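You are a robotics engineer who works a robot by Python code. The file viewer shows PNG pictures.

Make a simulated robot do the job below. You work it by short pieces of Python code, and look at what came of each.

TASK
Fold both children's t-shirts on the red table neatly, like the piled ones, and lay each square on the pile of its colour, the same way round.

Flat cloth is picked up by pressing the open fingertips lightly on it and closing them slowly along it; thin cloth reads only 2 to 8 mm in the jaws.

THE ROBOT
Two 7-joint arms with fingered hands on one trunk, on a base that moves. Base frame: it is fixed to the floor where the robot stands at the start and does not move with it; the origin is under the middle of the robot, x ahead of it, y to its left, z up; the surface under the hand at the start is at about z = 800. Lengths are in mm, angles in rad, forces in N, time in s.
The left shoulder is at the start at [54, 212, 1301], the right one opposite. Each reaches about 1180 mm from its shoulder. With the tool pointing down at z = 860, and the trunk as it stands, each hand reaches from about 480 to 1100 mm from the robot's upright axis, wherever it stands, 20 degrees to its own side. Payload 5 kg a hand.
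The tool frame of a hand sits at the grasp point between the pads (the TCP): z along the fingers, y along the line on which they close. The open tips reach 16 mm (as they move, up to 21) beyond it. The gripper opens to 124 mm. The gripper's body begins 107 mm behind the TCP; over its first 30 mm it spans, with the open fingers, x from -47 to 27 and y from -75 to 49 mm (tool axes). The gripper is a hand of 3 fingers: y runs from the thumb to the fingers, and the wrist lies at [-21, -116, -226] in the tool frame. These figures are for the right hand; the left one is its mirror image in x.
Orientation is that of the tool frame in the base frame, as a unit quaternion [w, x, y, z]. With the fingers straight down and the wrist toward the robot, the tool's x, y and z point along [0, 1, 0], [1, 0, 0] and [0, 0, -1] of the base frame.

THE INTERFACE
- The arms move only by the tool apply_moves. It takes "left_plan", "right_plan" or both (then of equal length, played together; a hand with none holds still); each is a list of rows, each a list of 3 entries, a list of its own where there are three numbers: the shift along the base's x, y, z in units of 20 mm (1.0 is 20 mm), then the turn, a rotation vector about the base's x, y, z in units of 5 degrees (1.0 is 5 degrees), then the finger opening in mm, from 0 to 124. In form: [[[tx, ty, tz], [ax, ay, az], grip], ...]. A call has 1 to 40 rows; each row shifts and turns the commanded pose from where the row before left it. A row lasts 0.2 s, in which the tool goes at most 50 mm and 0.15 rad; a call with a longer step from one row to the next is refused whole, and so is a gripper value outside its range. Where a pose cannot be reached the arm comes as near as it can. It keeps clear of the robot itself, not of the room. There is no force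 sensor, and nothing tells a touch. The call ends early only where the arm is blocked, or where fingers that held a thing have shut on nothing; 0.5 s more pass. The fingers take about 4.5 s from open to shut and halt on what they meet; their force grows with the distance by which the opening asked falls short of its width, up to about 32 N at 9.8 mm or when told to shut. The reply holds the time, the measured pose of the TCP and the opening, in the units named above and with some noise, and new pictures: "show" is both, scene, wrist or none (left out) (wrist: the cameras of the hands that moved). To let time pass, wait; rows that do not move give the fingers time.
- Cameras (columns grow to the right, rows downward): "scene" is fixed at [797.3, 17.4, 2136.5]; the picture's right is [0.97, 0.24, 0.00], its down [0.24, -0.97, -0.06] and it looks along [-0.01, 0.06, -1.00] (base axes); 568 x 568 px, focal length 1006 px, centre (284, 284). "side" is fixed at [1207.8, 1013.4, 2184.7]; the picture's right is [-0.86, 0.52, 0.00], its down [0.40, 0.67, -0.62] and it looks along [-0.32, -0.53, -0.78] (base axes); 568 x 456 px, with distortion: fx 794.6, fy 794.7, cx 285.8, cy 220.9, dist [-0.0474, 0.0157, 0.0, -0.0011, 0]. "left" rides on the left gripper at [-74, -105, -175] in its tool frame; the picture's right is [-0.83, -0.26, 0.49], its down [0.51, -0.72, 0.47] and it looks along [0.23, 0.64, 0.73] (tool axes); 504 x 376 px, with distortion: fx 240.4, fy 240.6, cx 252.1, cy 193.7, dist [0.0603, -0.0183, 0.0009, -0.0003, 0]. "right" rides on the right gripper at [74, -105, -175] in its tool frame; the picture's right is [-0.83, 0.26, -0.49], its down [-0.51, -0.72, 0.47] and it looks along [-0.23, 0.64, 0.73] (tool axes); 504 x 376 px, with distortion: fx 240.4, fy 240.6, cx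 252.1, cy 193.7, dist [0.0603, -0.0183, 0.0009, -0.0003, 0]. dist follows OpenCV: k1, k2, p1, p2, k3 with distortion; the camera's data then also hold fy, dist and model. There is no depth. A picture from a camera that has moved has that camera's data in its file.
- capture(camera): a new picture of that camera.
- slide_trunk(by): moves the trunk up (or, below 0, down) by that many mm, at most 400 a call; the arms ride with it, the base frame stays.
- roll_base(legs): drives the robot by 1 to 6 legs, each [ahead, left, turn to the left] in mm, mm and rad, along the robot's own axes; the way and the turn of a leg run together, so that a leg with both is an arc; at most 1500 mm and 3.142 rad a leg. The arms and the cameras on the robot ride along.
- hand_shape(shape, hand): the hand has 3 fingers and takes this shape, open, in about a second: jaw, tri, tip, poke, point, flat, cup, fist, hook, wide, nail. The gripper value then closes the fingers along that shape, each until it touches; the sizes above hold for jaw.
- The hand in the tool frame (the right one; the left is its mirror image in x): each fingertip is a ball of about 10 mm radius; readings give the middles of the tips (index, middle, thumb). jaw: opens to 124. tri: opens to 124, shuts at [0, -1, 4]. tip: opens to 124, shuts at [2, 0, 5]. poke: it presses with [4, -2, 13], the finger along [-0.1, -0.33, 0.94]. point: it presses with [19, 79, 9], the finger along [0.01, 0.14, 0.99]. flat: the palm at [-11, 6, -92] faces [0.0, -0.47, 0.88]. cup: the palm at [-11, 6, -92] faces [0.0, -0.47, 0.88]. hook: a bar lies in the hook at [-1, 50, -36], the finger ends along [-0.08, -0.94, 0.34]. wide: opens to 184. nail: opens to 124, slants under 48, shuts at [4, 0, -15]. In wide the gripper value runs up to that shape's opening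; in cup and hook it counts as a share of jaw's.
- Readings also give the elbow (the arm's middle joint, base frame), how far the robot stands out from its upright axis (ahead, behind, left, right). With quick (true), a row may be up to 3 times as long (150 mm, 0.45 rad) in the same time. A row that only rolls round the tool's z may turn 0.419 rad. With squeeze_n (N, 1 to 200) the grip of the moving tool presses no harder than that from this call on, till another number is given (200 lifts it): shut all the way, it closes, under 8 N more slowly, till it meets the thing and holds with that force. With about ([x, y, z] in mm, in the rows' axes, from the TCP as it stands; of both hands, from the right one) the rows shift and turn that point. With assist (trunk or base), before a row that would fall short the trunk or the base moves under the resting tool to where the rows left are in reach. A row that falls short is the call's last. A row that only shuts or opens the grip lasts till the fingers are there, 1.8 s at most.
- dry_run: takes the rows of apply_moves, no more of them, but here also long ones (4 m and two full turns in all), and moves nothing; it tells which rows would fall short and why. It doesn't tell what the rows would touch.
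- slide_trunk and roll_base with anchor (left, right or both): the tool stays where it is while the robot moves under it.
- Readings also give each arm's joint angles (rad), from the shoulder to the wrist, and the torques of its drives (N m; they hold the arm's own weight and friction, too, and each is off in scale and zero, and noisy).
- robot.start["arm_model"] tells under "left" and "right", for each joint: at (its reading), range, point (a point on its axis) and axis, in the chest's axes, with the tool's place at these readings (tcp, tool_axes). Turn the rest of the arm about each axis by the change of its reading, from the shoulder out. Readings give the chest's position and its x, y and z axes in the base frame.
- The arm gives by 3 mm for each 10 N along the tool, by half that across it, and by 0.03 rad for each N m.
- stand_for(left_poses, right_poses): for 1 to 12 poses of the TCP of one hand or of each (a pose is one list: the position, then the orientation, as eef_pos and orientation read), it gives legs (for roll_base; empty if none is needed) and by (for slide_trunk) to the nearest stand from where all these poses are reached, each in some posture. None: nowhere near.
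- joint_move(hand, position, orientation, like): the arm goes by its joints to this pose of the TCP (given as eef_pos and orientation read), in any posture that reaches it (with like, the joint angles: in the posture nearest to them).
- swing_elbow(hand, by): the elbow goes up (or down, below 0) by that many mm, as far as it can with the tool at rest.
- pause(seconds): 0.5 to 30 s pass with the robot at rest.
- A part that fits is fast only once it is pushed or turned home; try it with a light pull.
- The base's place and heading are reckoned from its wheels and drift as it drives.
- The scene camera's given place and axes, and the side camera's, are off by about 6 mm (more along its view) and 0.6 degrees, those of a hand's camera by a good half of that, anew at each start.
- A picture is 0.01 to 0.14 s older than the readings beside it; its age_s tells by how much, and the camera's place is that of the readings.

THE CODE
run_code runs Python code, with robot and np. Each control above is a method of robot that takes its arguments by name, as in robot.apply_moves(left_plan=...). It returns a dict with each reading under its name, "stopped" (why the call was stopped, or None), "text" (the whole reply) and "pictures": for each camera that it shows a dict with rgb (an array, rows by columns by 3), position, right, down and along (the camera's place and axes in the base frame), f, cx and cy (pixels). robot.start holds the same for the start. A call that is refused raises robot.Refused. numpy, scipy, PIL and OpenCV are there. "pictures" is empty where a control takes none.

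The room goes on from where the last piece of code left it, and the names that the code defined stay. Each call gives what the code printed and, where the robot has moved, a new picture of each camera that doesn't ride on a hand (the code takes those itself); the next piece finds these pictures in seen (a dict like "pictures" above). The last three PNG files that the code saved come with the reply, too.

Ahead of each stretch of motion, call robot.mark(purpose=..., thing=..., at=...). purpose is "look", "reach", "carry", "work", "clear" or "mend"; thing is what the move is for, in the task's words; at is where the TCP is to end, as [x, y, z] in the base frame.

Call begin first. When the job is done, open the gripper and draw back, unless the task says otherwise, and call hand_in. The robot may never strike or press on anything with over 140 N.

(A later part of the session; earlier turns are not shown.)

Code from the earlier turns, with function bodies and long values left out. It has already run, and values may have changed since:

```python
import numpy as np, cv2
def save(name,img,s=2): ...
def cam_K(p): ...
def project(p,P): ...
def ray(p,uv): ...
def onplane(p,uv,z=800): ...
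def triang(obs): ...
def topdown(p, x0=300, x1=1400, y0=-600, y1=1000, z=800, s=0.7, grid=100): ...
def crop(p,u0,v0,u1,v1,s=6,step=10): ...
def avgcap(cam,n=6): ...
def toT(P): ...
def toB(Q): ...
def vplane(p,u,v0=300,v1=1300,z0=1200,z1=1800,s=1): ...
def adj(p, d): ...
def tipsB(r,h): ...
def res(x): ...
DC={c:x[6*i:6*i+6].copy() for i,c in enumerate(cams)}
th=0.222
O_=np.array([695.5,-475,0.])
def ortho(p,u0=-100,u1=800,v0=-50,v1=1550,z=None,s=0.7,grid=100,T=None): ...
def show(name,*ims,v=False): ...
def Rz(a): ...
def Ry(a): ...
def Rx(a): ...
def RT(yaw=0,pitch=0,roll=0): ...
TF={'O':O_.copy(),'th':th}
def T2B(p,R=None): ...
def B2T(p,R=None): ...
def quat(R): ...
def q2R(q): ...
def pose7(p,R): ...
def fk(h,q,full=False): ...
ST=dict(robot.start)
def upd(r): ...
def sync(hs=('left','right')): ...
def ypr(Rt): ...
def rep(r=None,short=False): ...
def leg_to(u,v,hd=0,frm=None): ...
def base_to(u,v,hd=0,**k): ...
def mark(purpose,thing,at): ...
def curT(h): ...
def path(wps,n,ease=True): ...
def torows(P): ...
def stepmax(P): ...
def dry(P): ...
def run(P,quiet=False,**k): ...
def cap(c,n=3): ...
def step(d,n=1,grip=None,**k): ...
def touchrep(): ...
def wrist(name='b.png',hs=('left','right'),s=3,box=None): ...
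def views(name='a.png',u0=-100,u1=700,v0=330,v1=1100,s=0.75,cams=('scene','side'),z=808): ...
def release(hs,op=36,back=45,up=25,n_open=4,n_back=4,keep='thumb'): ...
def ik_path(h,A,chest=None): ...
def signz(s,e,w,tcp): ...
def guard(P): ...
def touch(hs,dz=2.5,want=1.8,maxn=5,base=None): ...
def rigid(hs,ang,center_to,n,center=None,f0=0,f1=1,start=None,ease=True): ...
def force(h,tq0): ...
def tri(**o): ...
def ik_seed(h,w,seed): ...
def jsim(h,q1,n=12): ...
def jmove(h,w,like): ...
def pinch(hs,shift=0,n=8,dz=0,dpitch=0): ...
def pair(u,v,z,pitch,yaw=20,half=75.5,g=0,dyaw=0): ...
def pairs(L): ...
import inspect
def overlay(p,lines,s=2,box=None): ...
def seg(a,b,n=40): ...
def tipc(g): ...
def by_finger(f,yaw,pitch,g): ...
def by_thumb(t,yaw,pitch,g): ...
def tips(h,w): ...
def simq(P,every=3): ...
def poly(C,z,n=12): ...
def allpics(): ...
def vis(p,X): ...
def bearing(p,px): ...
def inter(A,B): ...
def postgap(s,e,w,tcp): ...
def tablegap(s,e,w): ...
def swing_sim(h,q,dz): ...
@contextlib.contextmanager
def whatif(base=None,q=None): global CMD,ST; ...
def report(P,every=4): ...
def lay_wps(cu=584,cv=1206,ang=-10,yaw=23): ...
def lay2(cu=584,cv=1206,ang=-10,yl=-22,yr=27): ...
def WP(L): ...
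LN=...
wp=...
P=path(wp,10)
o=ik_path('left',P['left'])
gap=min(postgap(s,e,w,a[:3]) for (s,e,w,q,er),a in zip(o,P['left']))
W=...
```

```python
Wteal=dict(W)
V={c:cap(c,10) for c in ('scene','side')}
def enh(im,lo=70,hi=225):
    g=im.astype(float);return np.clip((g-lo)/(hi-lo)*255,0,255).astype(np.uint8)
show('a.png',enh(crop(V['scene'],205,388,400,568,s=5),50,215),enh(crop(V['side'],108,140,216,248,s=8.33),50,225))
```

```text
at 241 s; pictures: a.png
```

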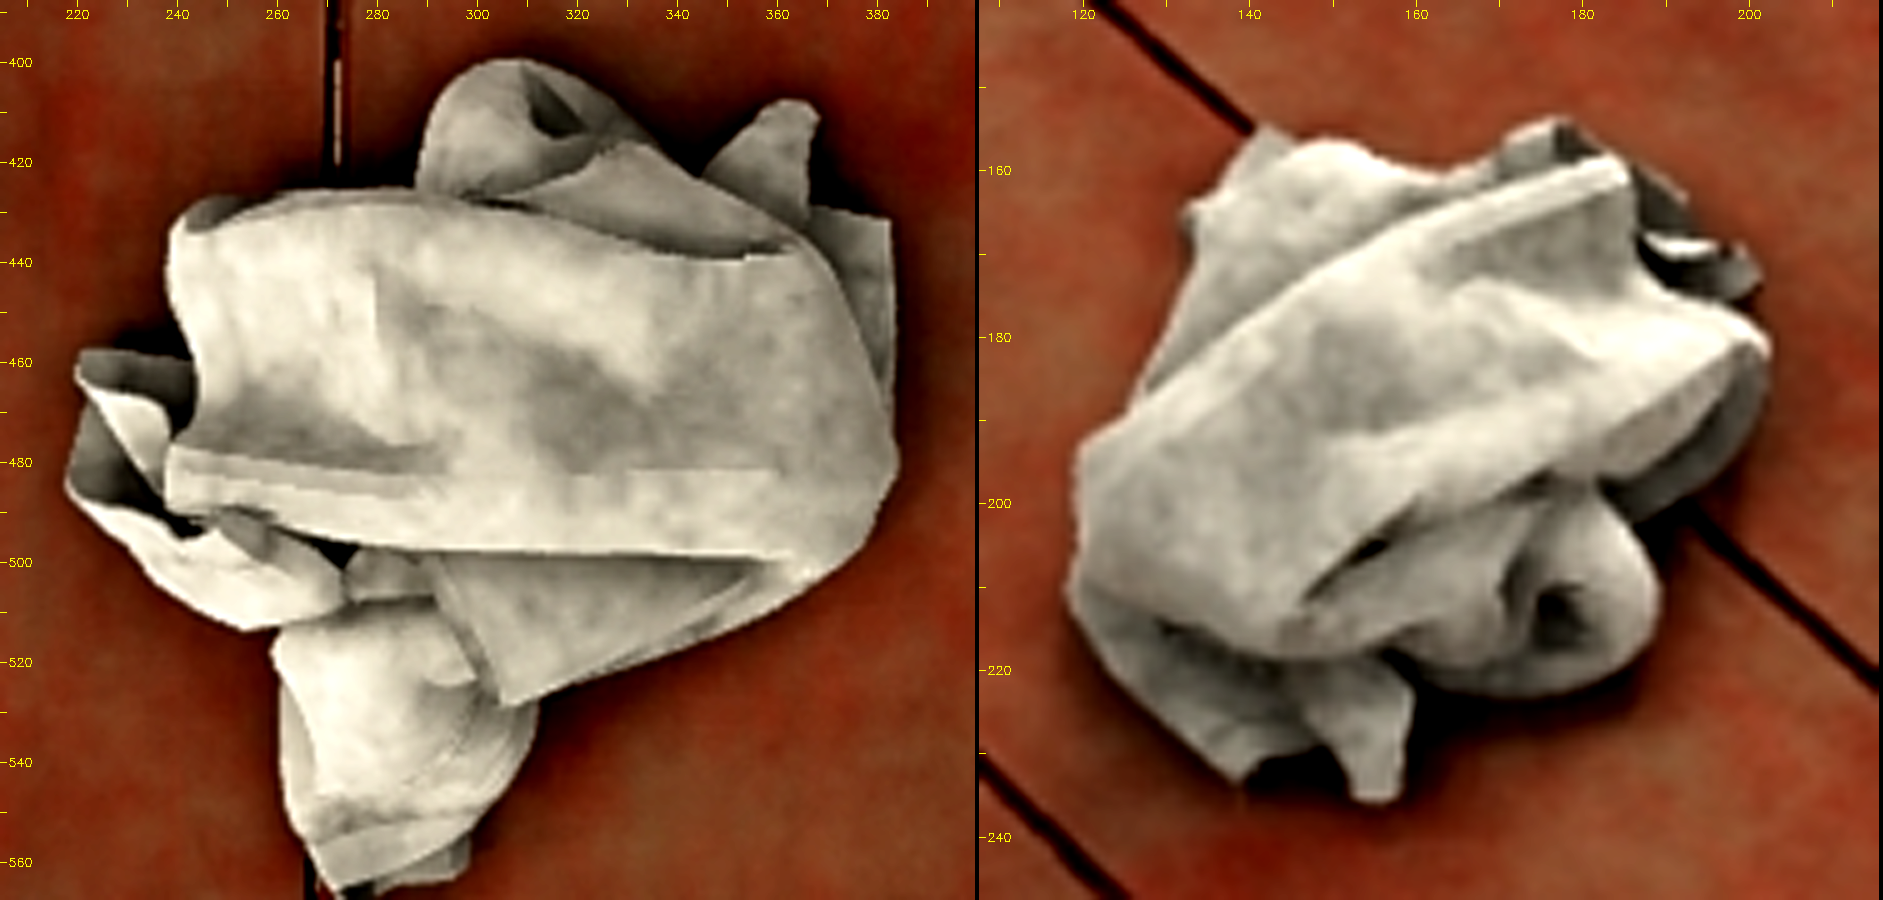

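```python
with whatif((-680,380,0)):
    Pn={h:np.array([curT(h)]) for h in ('left','right')};report(Pn,1)
mark('reach','white t-shirt',[240,435,1020])
r=base_to(-680,380,0)
W={h:cap(h,6) for h in ('left','right')}
show('b.png',crop(W['left'],0,0,504,376,s=1.9,step=0),crop(W['right'],0,0,504,376,s=1.9,step=0))
```

```text
left post gap 773 table gap 208 sign top 1215 ikerr 0 min q4 1.53
   0 [ 262.  543. 1020.  -12.   22.] q [ 1.08  0.24 -0.26  1.53  0.35 -1.13  0.08] el [-296.  699.  969.]
   0 [ 262.  543. 1020.  -12.   22.] q [ 1.08  0.24 -0.26  1.53  0.35 -1.13  0.08] el [-296.  699.  969.]
right post gap 1175 table gap 216 sign top -1 ikerr 0 min q4 1.66
   0 [ 218.  326. 1020.   10.   22.] q [ 1.08  0.26 -0.5   1.66  0.21 -1.2   0.39] el [-294.   65.  968.]
   0 [ 218.  326. 1020.   10.   22.] q [ 1.08  0.26 -0.5   1.66  0.21 -1.2   0.39] el [-294.   65.  968.]
left [ 269.4  553.9 1020.2] ypr [-12.   22.3  -0.2] err [0. 0. 0.] open 89.4 elbow [-289.  713.  968.] q [ 1.07  0.25 -0.26  1.54  0.35 -1.12  0.08]
right [ 223.2  336.4 1020.1] ypr [10.1 22.3  0. ] err [0. 0. 0.] open 90.2 elbow [-290.   78.  967.] q [ 1.08  0.26 -0.5   1.66  0.21 -1.19  0.39]
base [-671.5  394.5] 0.0 chest [-636.  395. 1308.] t 248.0
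at 248 s; pictures: scene, side, b.png
```

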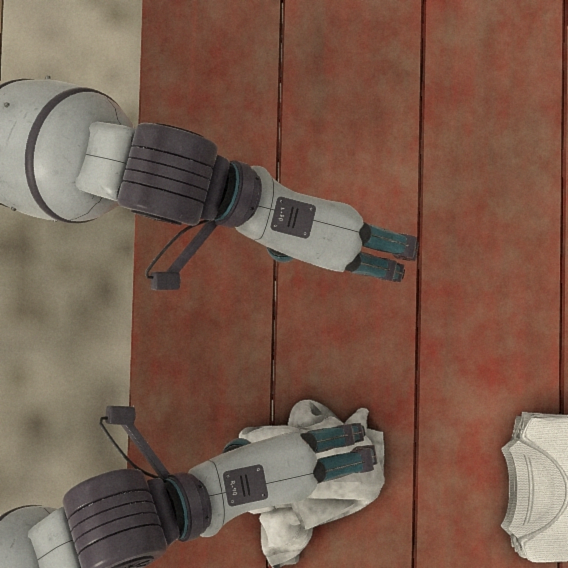

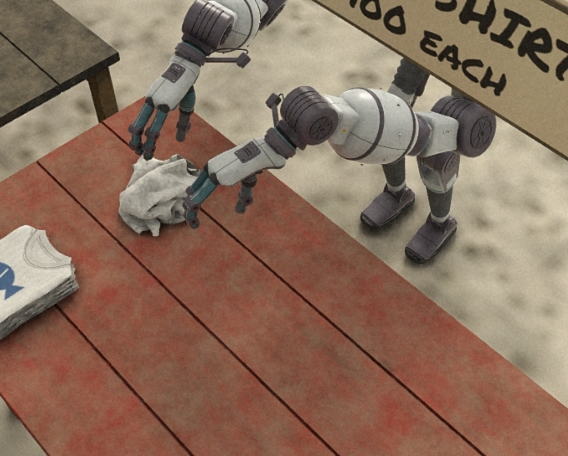

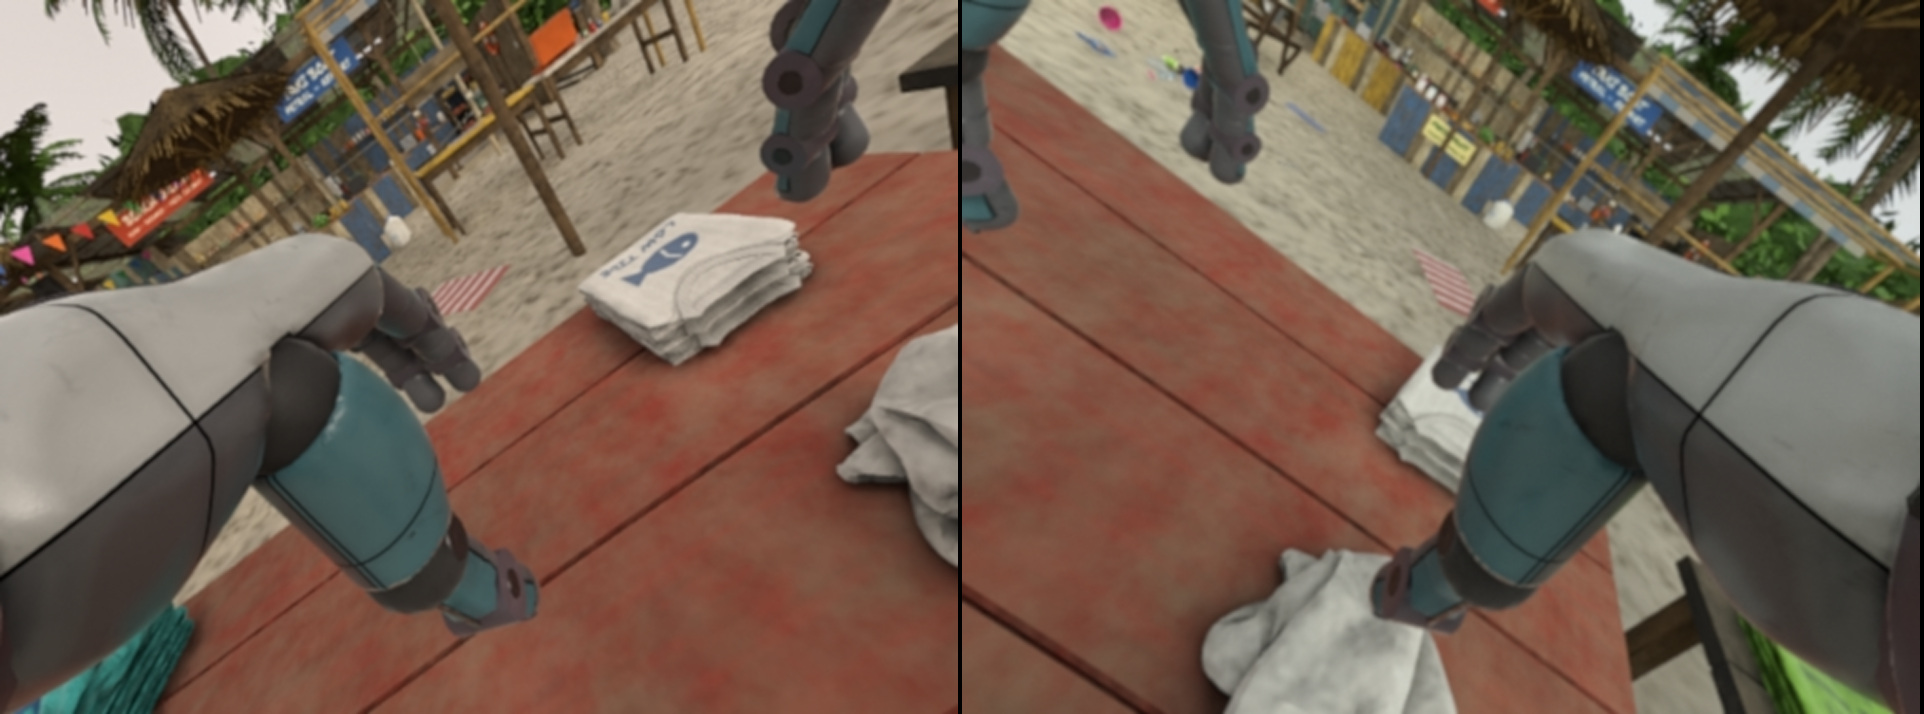

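```python
wp={'left':[[190,480,985,-22,20,0,75],[135,420,935,-30,20,0,60]],'right':[[165,235,1000,20,20,0,75],[120,140,935,28,20,0,60]]}
P=path(wp,11)
report(P,0)
if dry(P):
    mark('reach','white t-shirt',[128,280,935])
    r=run(P)
    W={h:cap(h,8) for h in ('left','right')}
    show('b.png',enh(crop(W['left'],200,60,504,376,s=3),30,220),enh(crop(W['right'],0,60,304,376,s=3),30,220))
    show('a.png',enh(crop(robot.start['pictures']['right'],170,140,300,275,s=7),30,230),enh(crop(robot.start['pictures']['left'],380,0,504,70,s=7),30,230))
```

```text
left post gap 758 table gap 187 sign top 1217 ikerr 0 min q4 1.55
right post gap 1170 table gap 214 sign top -1 ikerr 0 min q4 1.68
step [28.784  0.043]
every row is in reach
left [134.7 420.2 935. ] ypr [-29.8  20.    0.1] err [-0.3  0.2  0. ] open 60.2 elbow [-368.  705.  903.] q [ 0.86  0.24 -0.39  1.78  0.46 -1.13 -0.02]
right [120.1 140.5 934.5] ypr [27.9 19.9 -0.1] err [ 0.1  0.5 -0.5] open 60.5 elbow [-430. -107.  968.] q [ 0.79  0.67 -0.31  1.79  0.88 -0.96 -0.09]
base [-671.5  394.5] 0.0 chest [-636.  395. 1308.] t 250.8
at 251 s; pictures: scene, side, b.png, a.png
```

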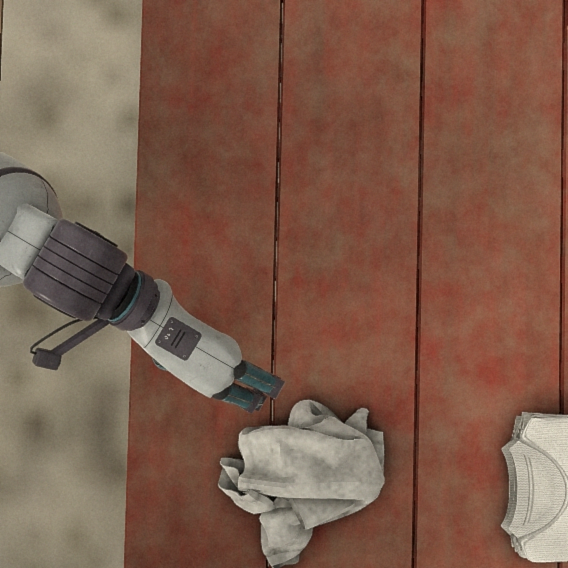

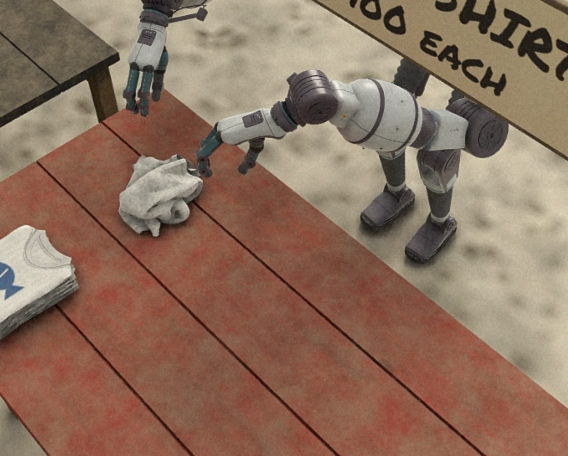

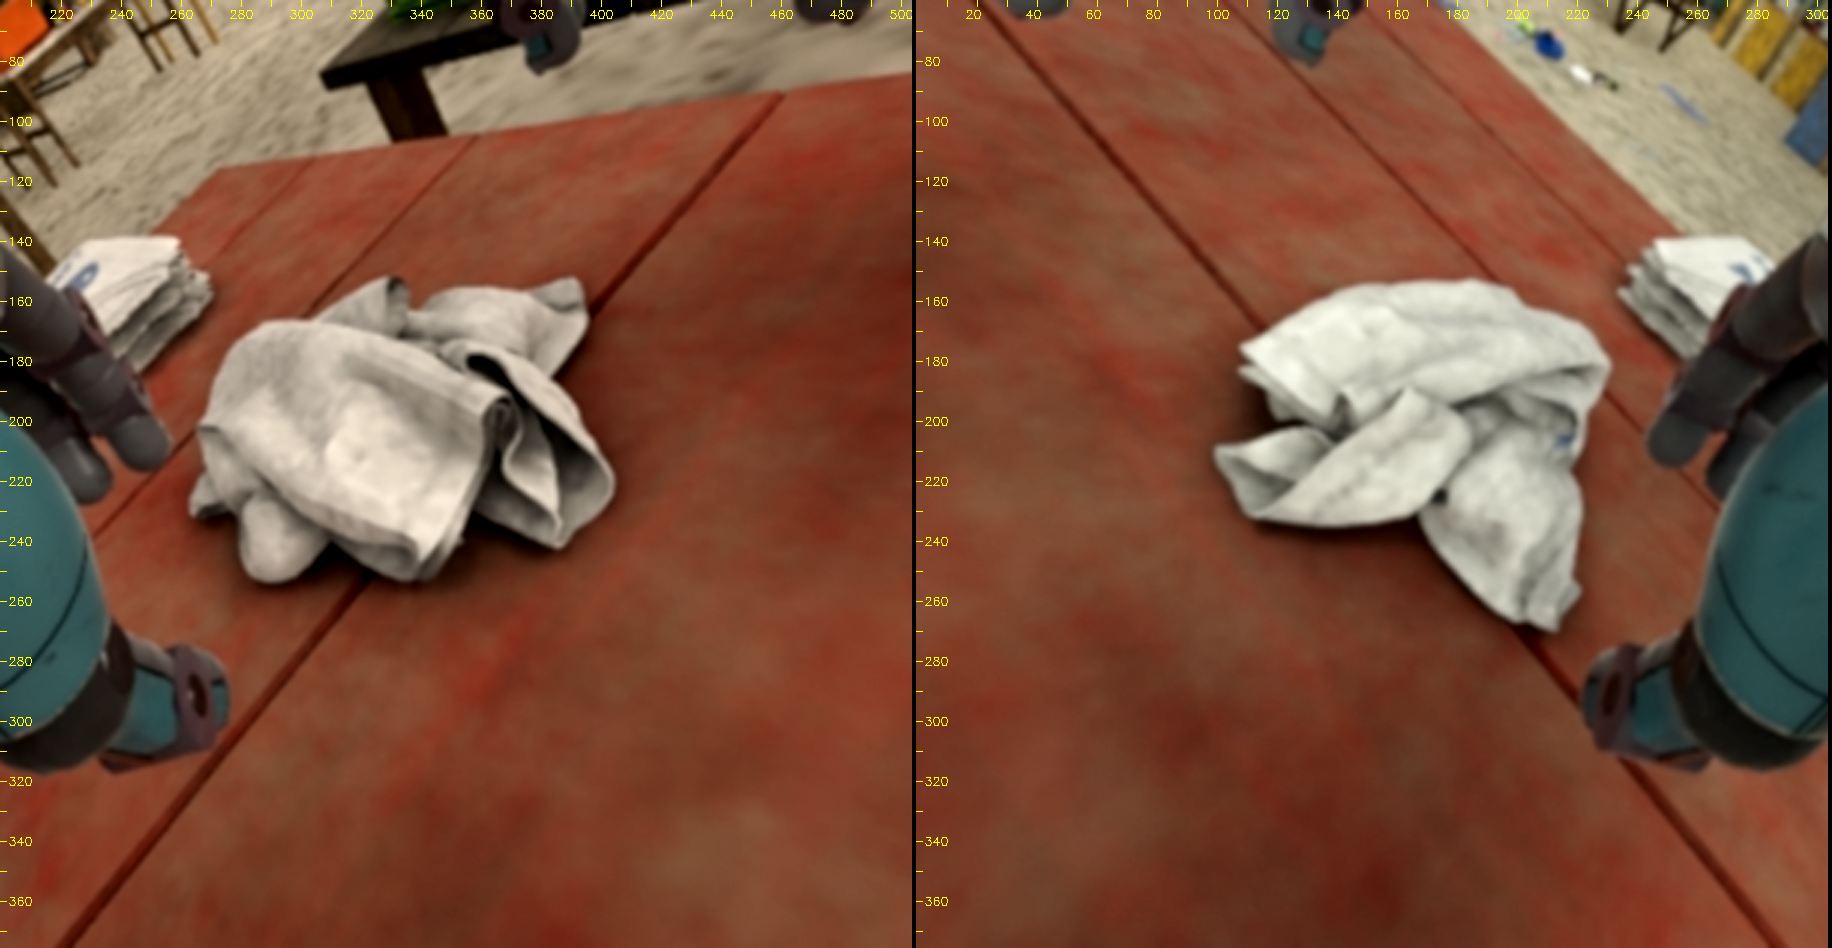

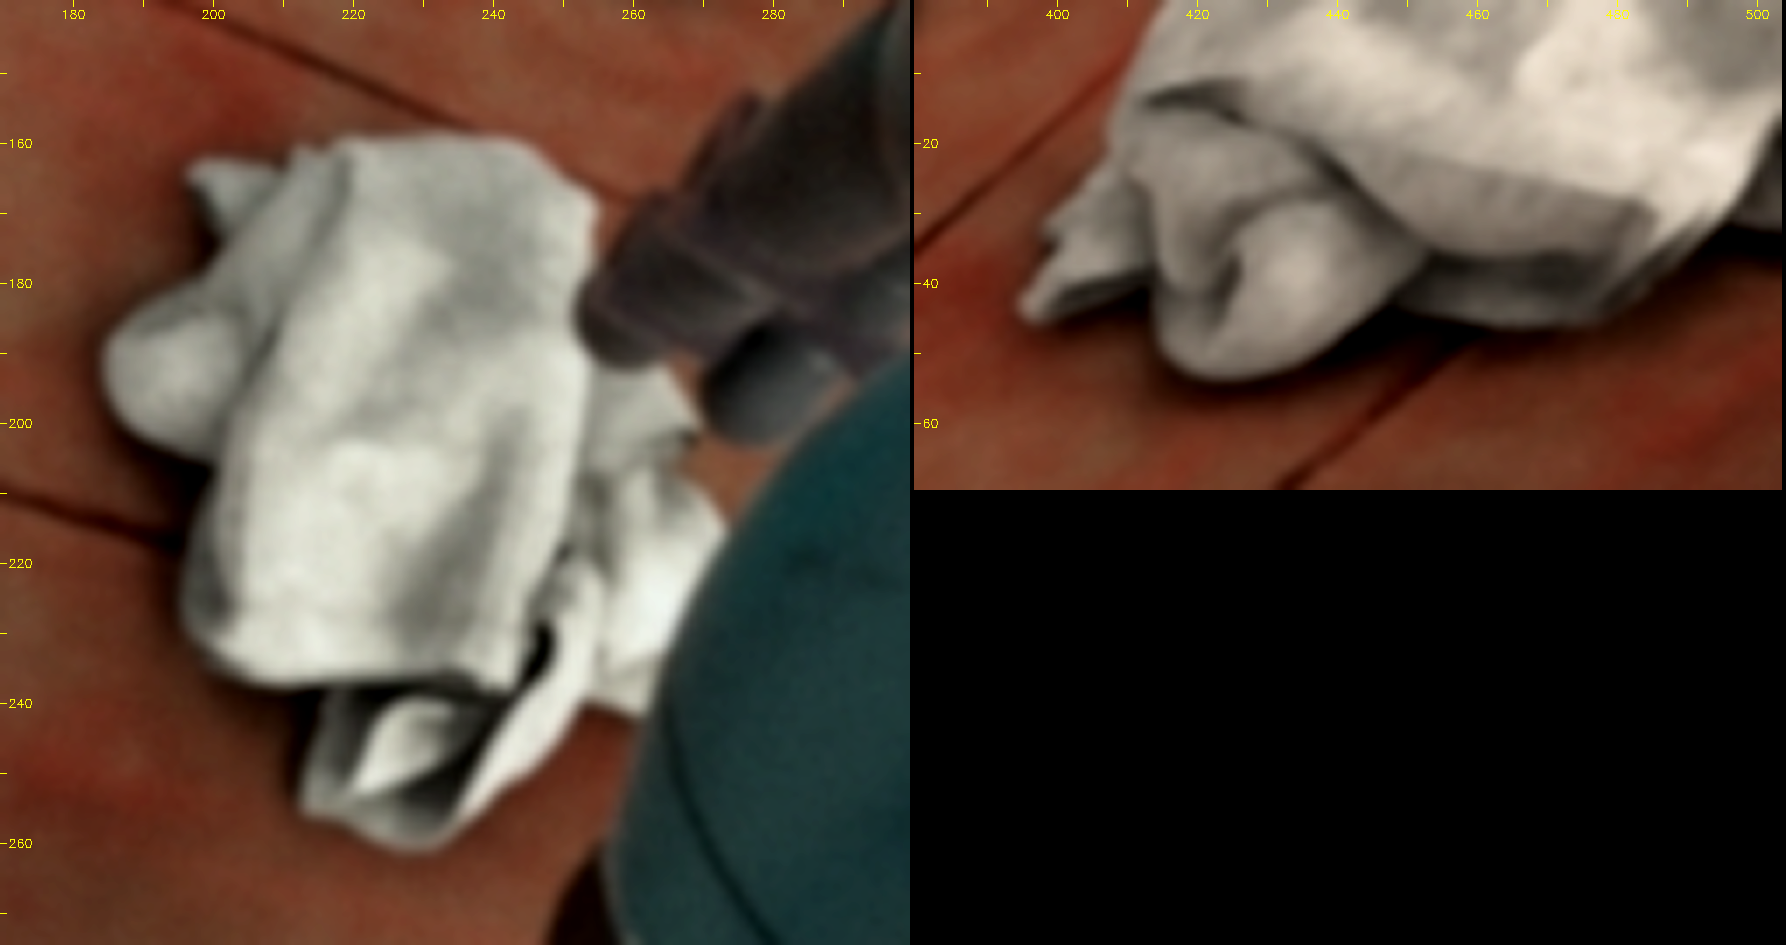

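```python
W={h:cap(h,20) for h in ('left','right')}
def sharp(im,k=1.2,sg=6):
    f=im.astype(np.float32);return np.clip(f+k*(f-cv2.GaussianBlur(f,(0,0),sg)),0,255).astype(np.uint8)
show('b.png',sharp(enh(crop(W['left'],255,140,415,262,s=10),40,220),1.2,14))
show('a.png',sharp(enh(crop(W['right'],90,145,240,275,s=10),70,230),1.2,14))
```

```text
at 251 s; pictures: b.png, a.png
```

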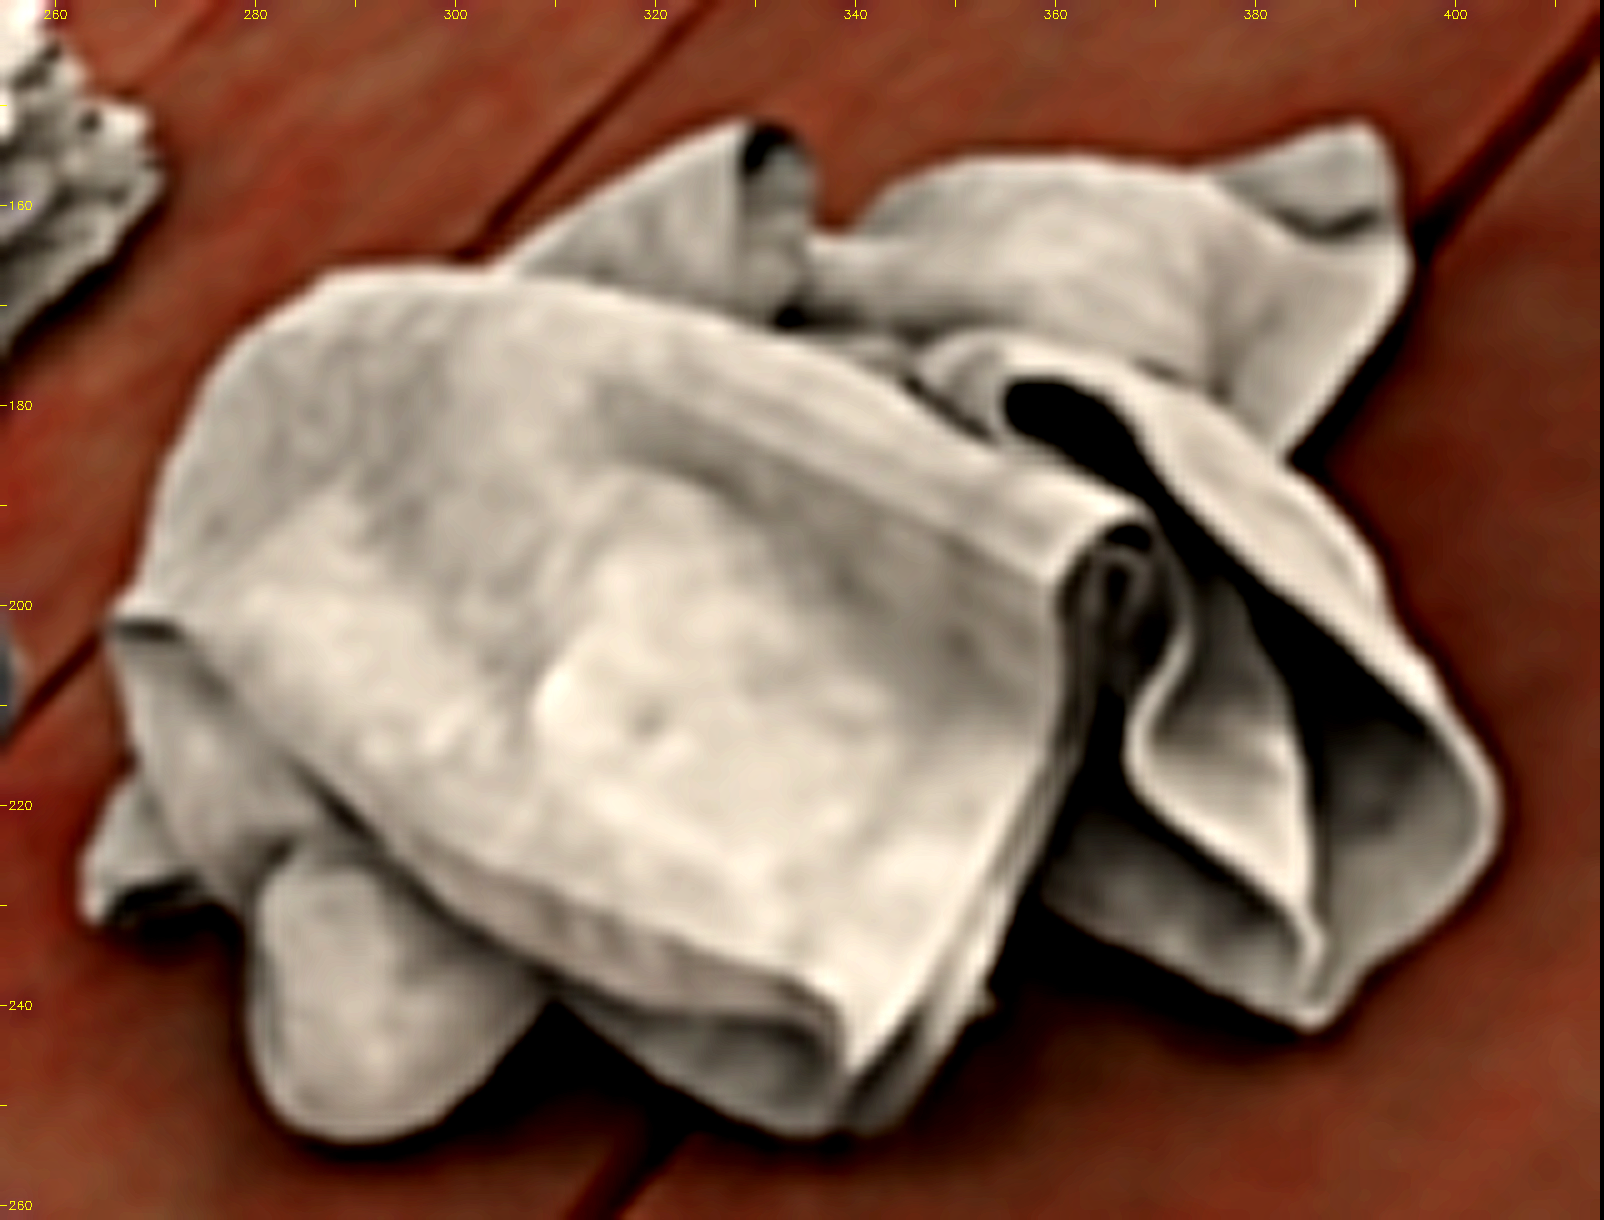

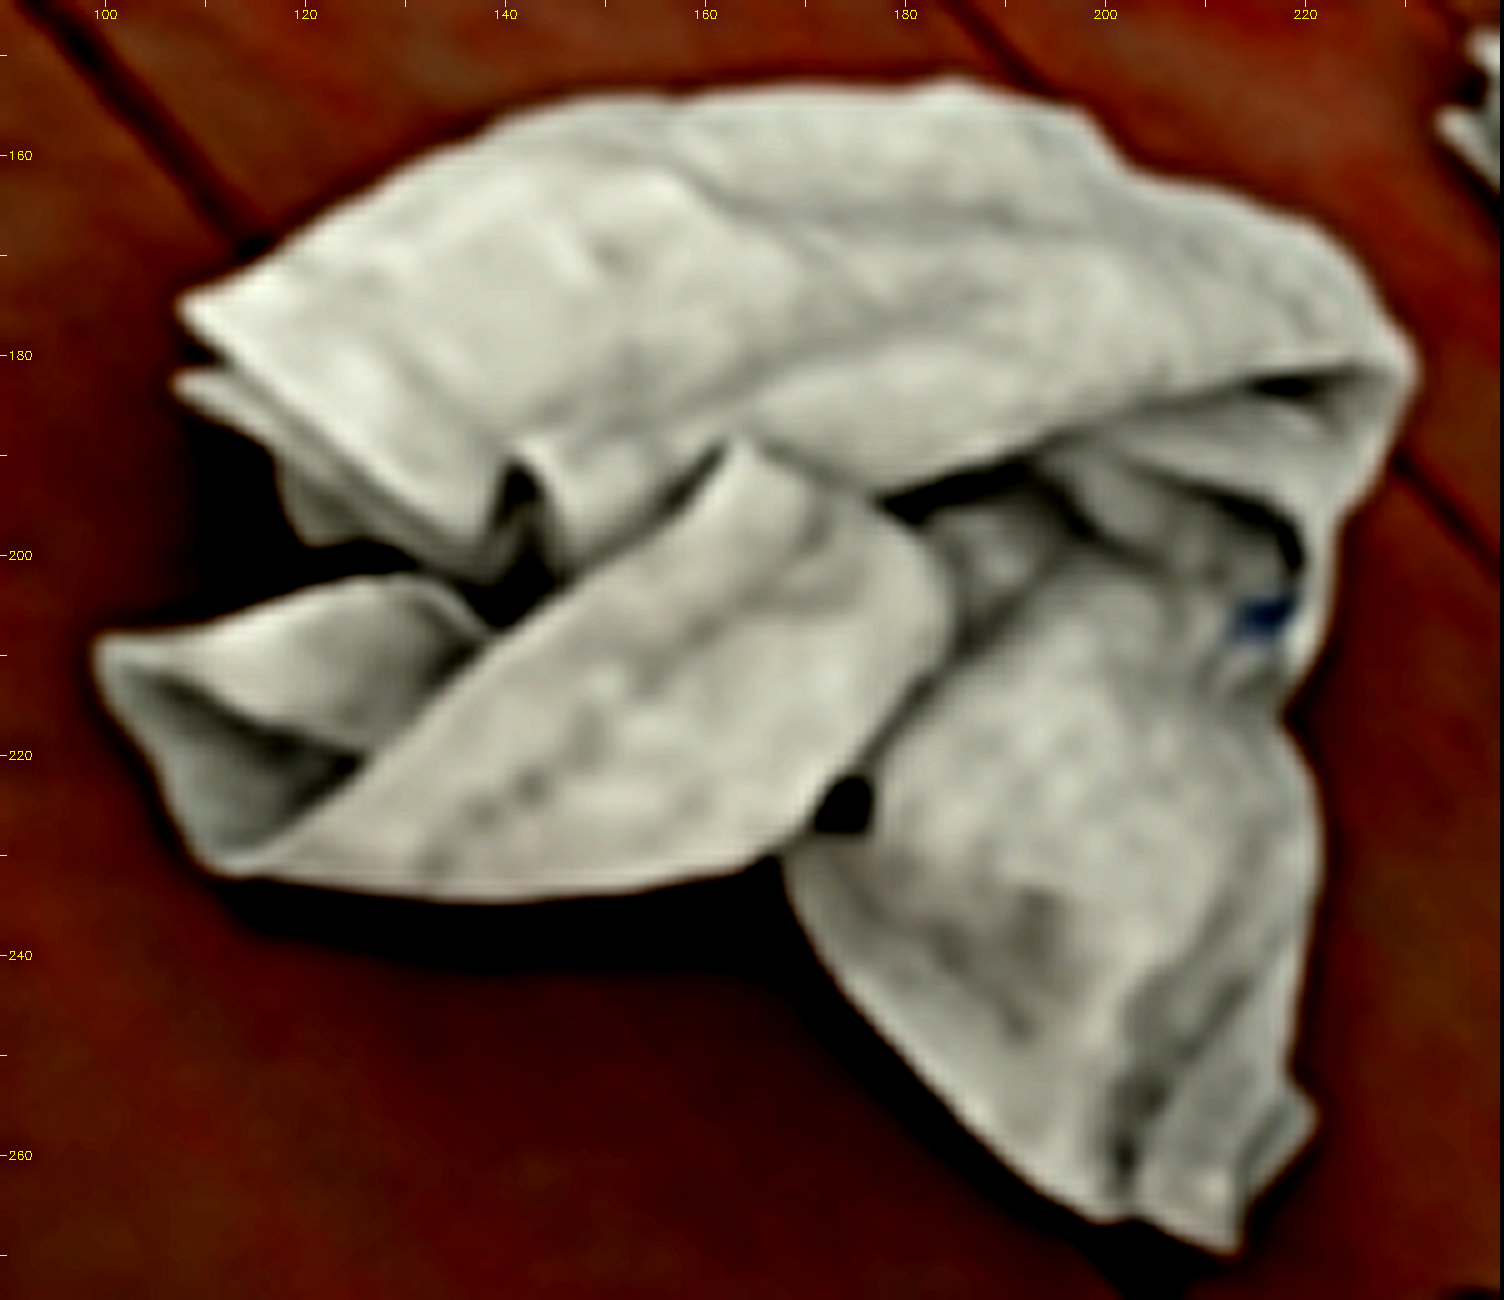

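```python
print('collar tip',tri(left=(395,165),right=(212,269)),tri(scene=(272,566),right=(212,269)))
print('second tip',tri(left=(391,152),right=(221,256)),tri(scene=(298,561),right=(221,256)))
print('shoulder end',tri(scene=(259,517),right=(168,231)))
print('collar seam',tri(scene=(265,554),right=(200,266)))
print('sleeve corner',tri(left=(385,242),right=(99,209)),tri(scene=(220,462),left=(385,242)))
print('sleeve 2',tri(left=(404,221),right=(111,231)),tri(scene=(218,485),left=(404,221)))
print('sleeve top',tri(left=(356,176),right=(163,189)))
print('hem pts',tri(left=(339,247),right=(108,175)),tri(left=(367,191),right=(141,189)))
print('far-left bit',tri(left=(264,231),scene=(365,408)))
print('flap',tri(left=(330,152),scene=(306,529)))
show('a.png',sharp(enh(crop(V['scene'],240,490,330,568,s=11),70,215),1.0,14),sharp(enh(ortho(W['right'],140,290,130,280,z=825,s=5.72,grid=25),70,230),1.0,10))
```

```text
collar tip (array([194.2, 164.2, 790. ]), array([6.3, 6.3])) (array([192.9, 165.4, 799.3]), array([2.4, 2.4]))
second tip (array([191.4, 166.6, 820.3]), array([7.7, 7.7])) (array([226.7, 172.2, 796.1]), array([2.1, 2.1]))
shoulder end (array([171.6, 236.5, 811.8]), array([4.3, 4.3]))
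collar seam (array([183.5, 179.8, 795.6]), array([2.5, 2.5]))
sleeve corner (array([116.2, 307.6, 806.3]), array([1., 1.])) (array([120.9, 301.7, 796. ]), array([1.2, 1.2]))
sleeve 2 (array([112. , 273.4, 806. ]), array([0.5, 0.5])) (array([117.8, 269.8, 798.6]), array([1.4, 1.4]))
sleeve top (array([154.9, 269.4, 868.1]), array([0.7, 0.7]))
hem pts (array([145.3, 344.8, 823.5]), array([0.5, 0.5])) (array([135.2, 282.3, 860.7]), array([1.3, 1.3]))
far-left bit (array([310.1, 373.3, 796. ]), array([2.6, 2.6]))
flap (array([233.6, 227. , 862.9]), array([1.2, 1.2]))
at 251 s; pictures: a.png
```

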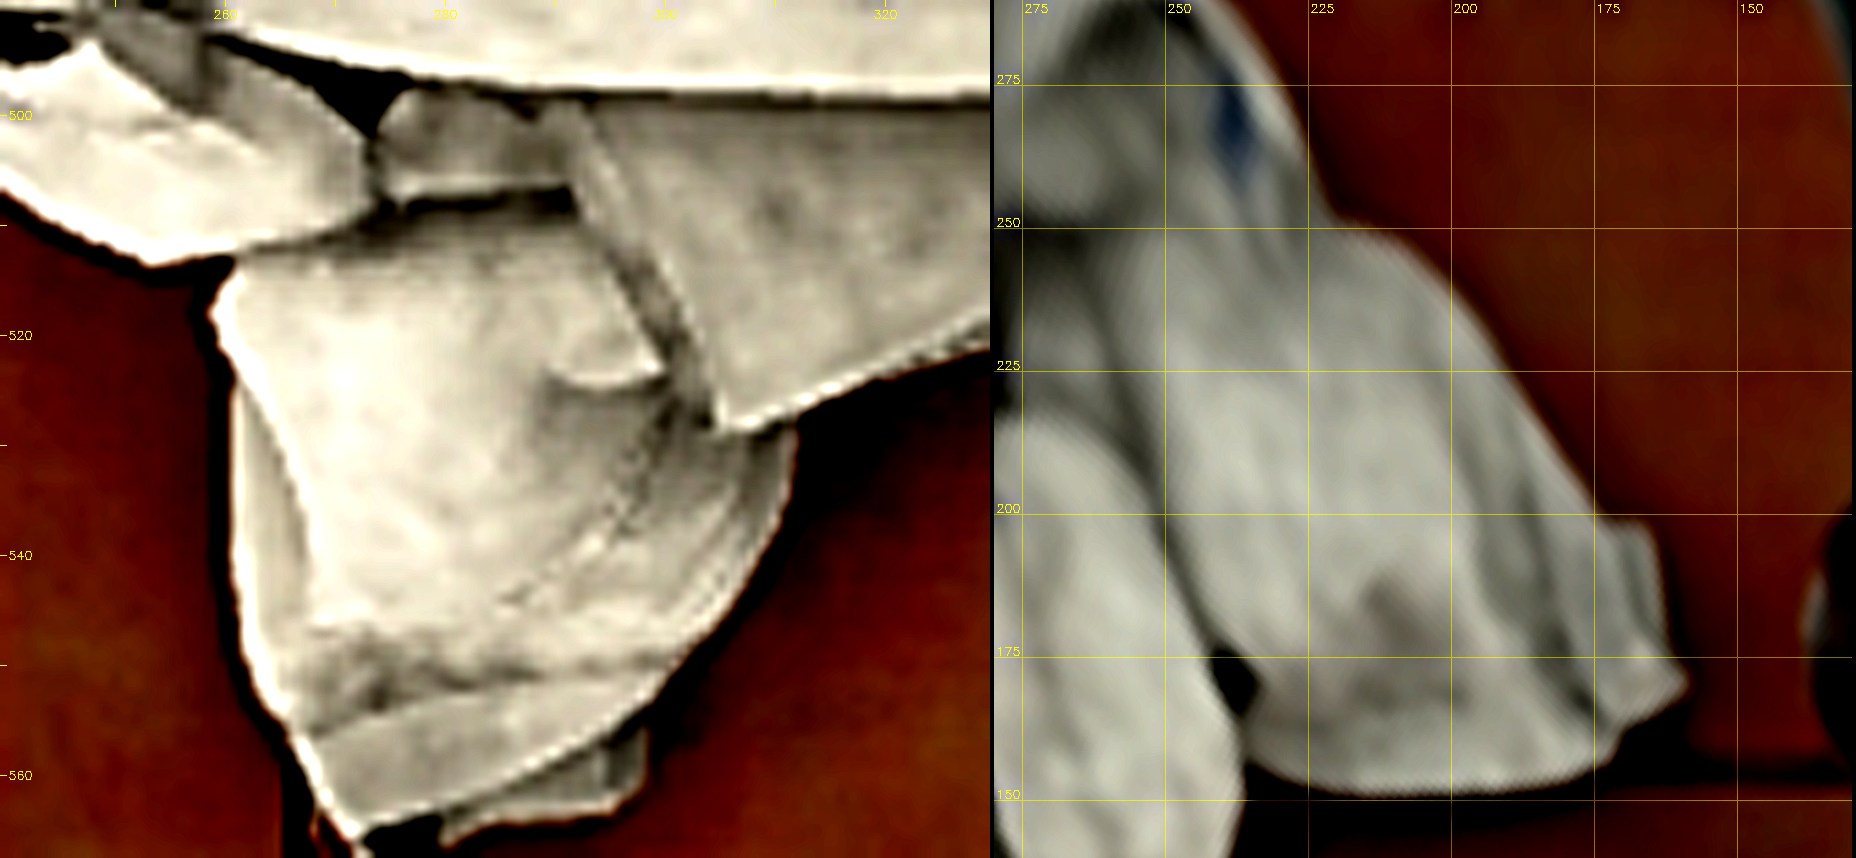

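```python
V={c:cap(c,6) for c in ('scene','side')}
def tips3(h):
    R=q2R(ST[h+'_orientation']);return [B2T(np.array(ST[h+'_eef_pos'])+R@np.array(t)) for t in ST[h+'_fingertips']]
LT=[(tips3('left')+tips3('right'),(0,255,0))]
LC=[([B2T(W[h]['position']) for h in W],(0,255,255))]
def ov2(p,lines,s,box):
    im=overlay(p,[],s,box)
    for L_,col in lines:
        for x in L_:
            q=np.ravel(project(p,T2B(np.array(x,float))));cv2.circle(im,(int((q[0]-box[0]+.5)*s),int((q[1]-box[1]+.5)*s)),4,col,1)
    return im
show('a.png',ov2(V['scene'],LT+LC,3.5,(20,300,300,440)),ov2(V['side'],LT+LC,3.5,(110,50,300,190)))
show('b.png',ortho(W['left'],-20,420,-50,520,z=802,s=1.6,grid=50),ortho(W['right'],-20,420,-50,520,z=802,s=1.6,grid=50))
```

```text
at 251 s; pictures: a.png, b.png
```

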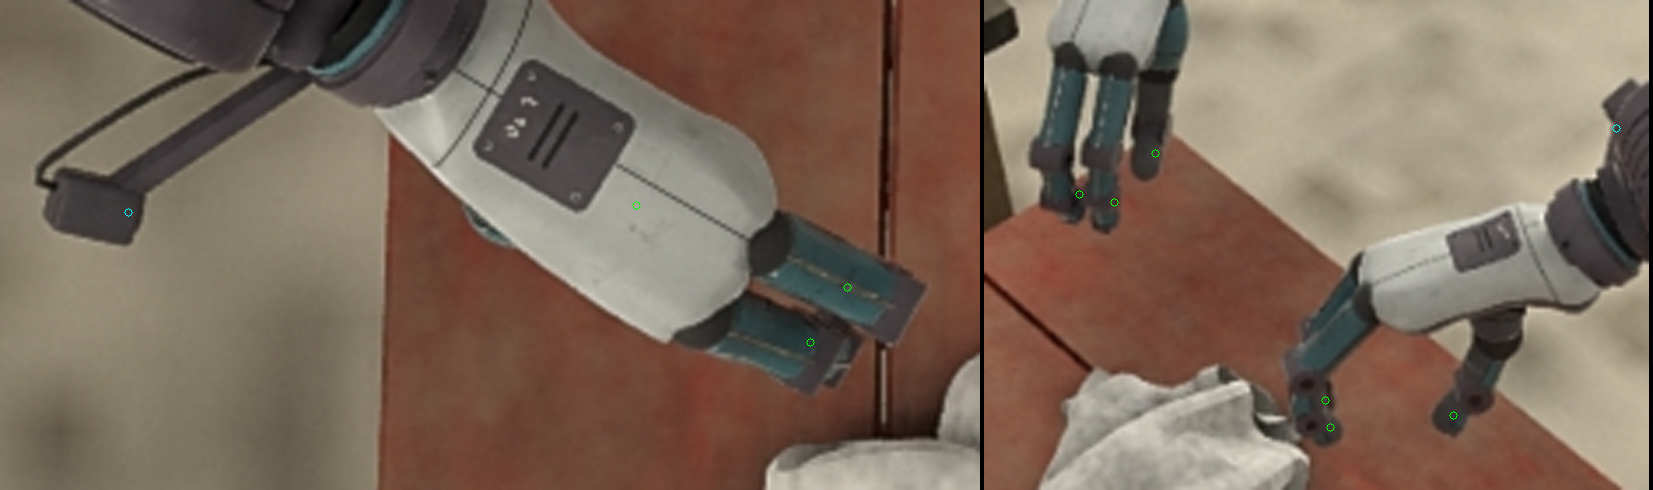

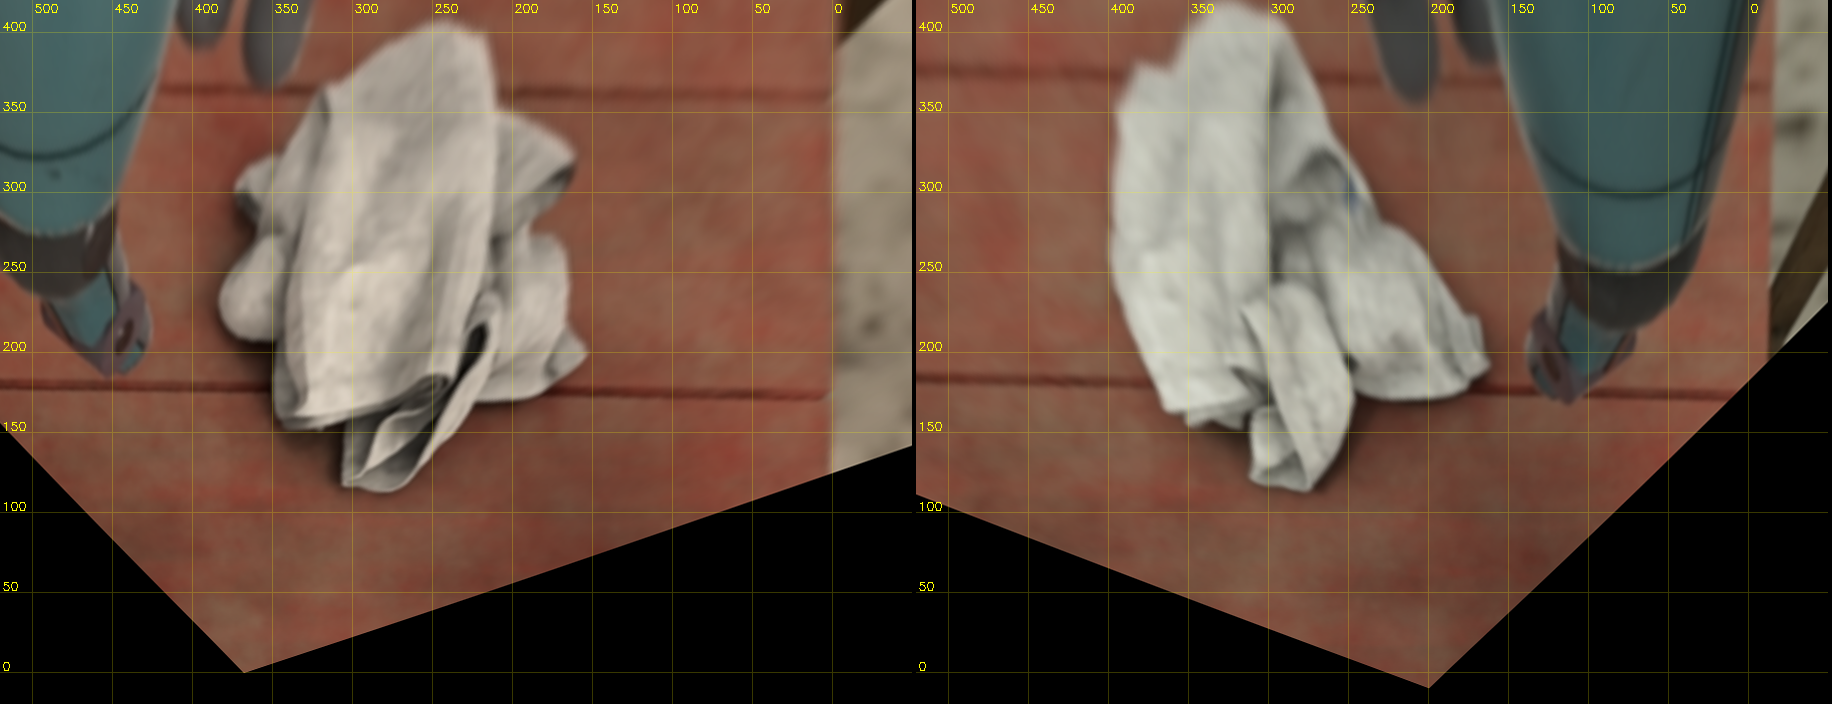

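```python
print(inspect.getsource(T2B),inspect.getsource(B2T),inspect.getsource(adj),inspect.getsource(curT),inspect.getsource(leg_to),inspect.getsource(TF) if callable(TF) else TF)
for nm,sc,l_,r_ in (('sleeve corner',(220,462),(385,242),(99,209)),('sleeve2',(218,485),(404,221),(111,231)),('collar tip',(272,566),(391,152),(212,269)),('hem r',(238,484),(367,191),(141,189))):
    X,res=tri(left=l_,right=r_);print(nm,X,res,np.round(B2T(onplane(V['scene'],sc,X[2]))[0]-X,1))
print(O_,th)
```

```text
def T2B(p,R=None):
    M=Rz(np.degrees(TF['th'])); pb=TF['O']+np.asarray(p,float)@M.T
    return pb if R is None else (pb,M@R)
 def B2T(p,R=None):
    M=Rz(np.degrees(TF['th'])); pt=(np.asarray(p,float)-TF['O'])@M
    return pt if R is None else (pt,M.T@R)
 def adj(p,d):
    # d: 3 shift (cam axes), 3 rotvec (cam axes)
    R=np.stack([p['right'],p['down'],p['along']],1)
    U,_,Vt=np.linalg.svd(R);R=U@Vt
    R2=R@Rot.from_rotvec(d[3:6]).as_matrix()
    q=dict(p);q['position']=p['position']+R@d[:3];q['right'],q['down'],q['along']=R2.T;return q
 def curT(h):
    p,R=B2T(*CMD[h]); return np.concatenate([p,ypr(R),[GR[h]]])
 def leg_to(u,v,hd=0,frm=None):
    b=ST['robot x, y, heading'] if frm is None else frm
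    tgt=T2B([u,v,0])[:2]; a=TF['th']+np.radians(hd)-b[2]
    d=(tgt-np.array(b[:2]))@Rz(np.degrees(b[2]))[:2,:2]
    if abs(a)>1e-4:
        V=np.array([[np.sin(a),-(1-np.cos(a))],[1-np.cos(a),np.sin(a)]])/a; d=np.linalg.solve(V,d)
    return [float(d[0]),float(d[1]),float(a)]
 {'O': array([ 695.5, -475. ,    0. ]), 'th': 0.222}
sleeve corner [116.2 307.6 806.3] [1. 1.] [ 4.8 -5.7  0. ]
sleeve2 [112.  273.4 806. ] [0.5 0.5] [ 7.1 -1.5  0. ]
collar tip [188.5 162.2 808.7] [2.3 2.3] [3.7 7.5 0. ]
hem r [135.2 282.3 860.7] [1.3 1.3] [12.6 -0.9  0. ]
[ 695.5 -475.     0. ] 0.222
at 251 s; pictures: none, as the robot has not moved
```

```python
TF0={'O':TF['O'].copy(),'th':TF['th']}
def redrift(c,d,ang):
    pb=T2B(np.array([*c,0.]));TF['th']-=np.radians(ang)
    TF['O']=pb-Rz(np.degrees(TF['th']))@np.array([c[0]+d[0],c[1]+d[1],0.])
def cap(c,n=3):
    p=adj(avgcap(c,n),DC[c])
    if c in('scene','side'):
        M=Rz(np.degrees(TF['th']-TF0['th']));p=dict(p)
        p['position']=TF['O']+M@(p['position']-TF0['O'])
        for k in('right','down','along'): p[k]=M@p[k]
    return p
redrift((130,280),(8,1),1.0);th=TF['th'];O_=TF['O']
V={c:cap(c,6) for c in ('scene','side')}
rep()
show('a.png',*[sharp(enh(ortho(p,140,300,130,300,z=808,s=3.6,grid=25),50,225),1,8) for p in (V['scene'],W['right'],W['left'])])
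```

```text
left [140.3 421.3 935. ] ypr [-28.8  20.    0.1] err [-0.3  0.2  0. ] open 60.2 elbow [-368.  698.  903.] q [ 0.86  0.24 -0.39  1.78  0.46 -1.13 -0.02]
right [130.5 141.4 934.5] ypr [28.9 19.9 -0.1] err [ 0.1  0.5 -0.5] open 60.5 elbow [-416. -116.  968.] q [ 0.79  0.67 -0.31  1.79  0.88 -0.96 -0.09]
base [-665.4  381.5] 1.0 chest [-630.  383. 1308.] t 250.8
at 251 s; pictures: a.png
```

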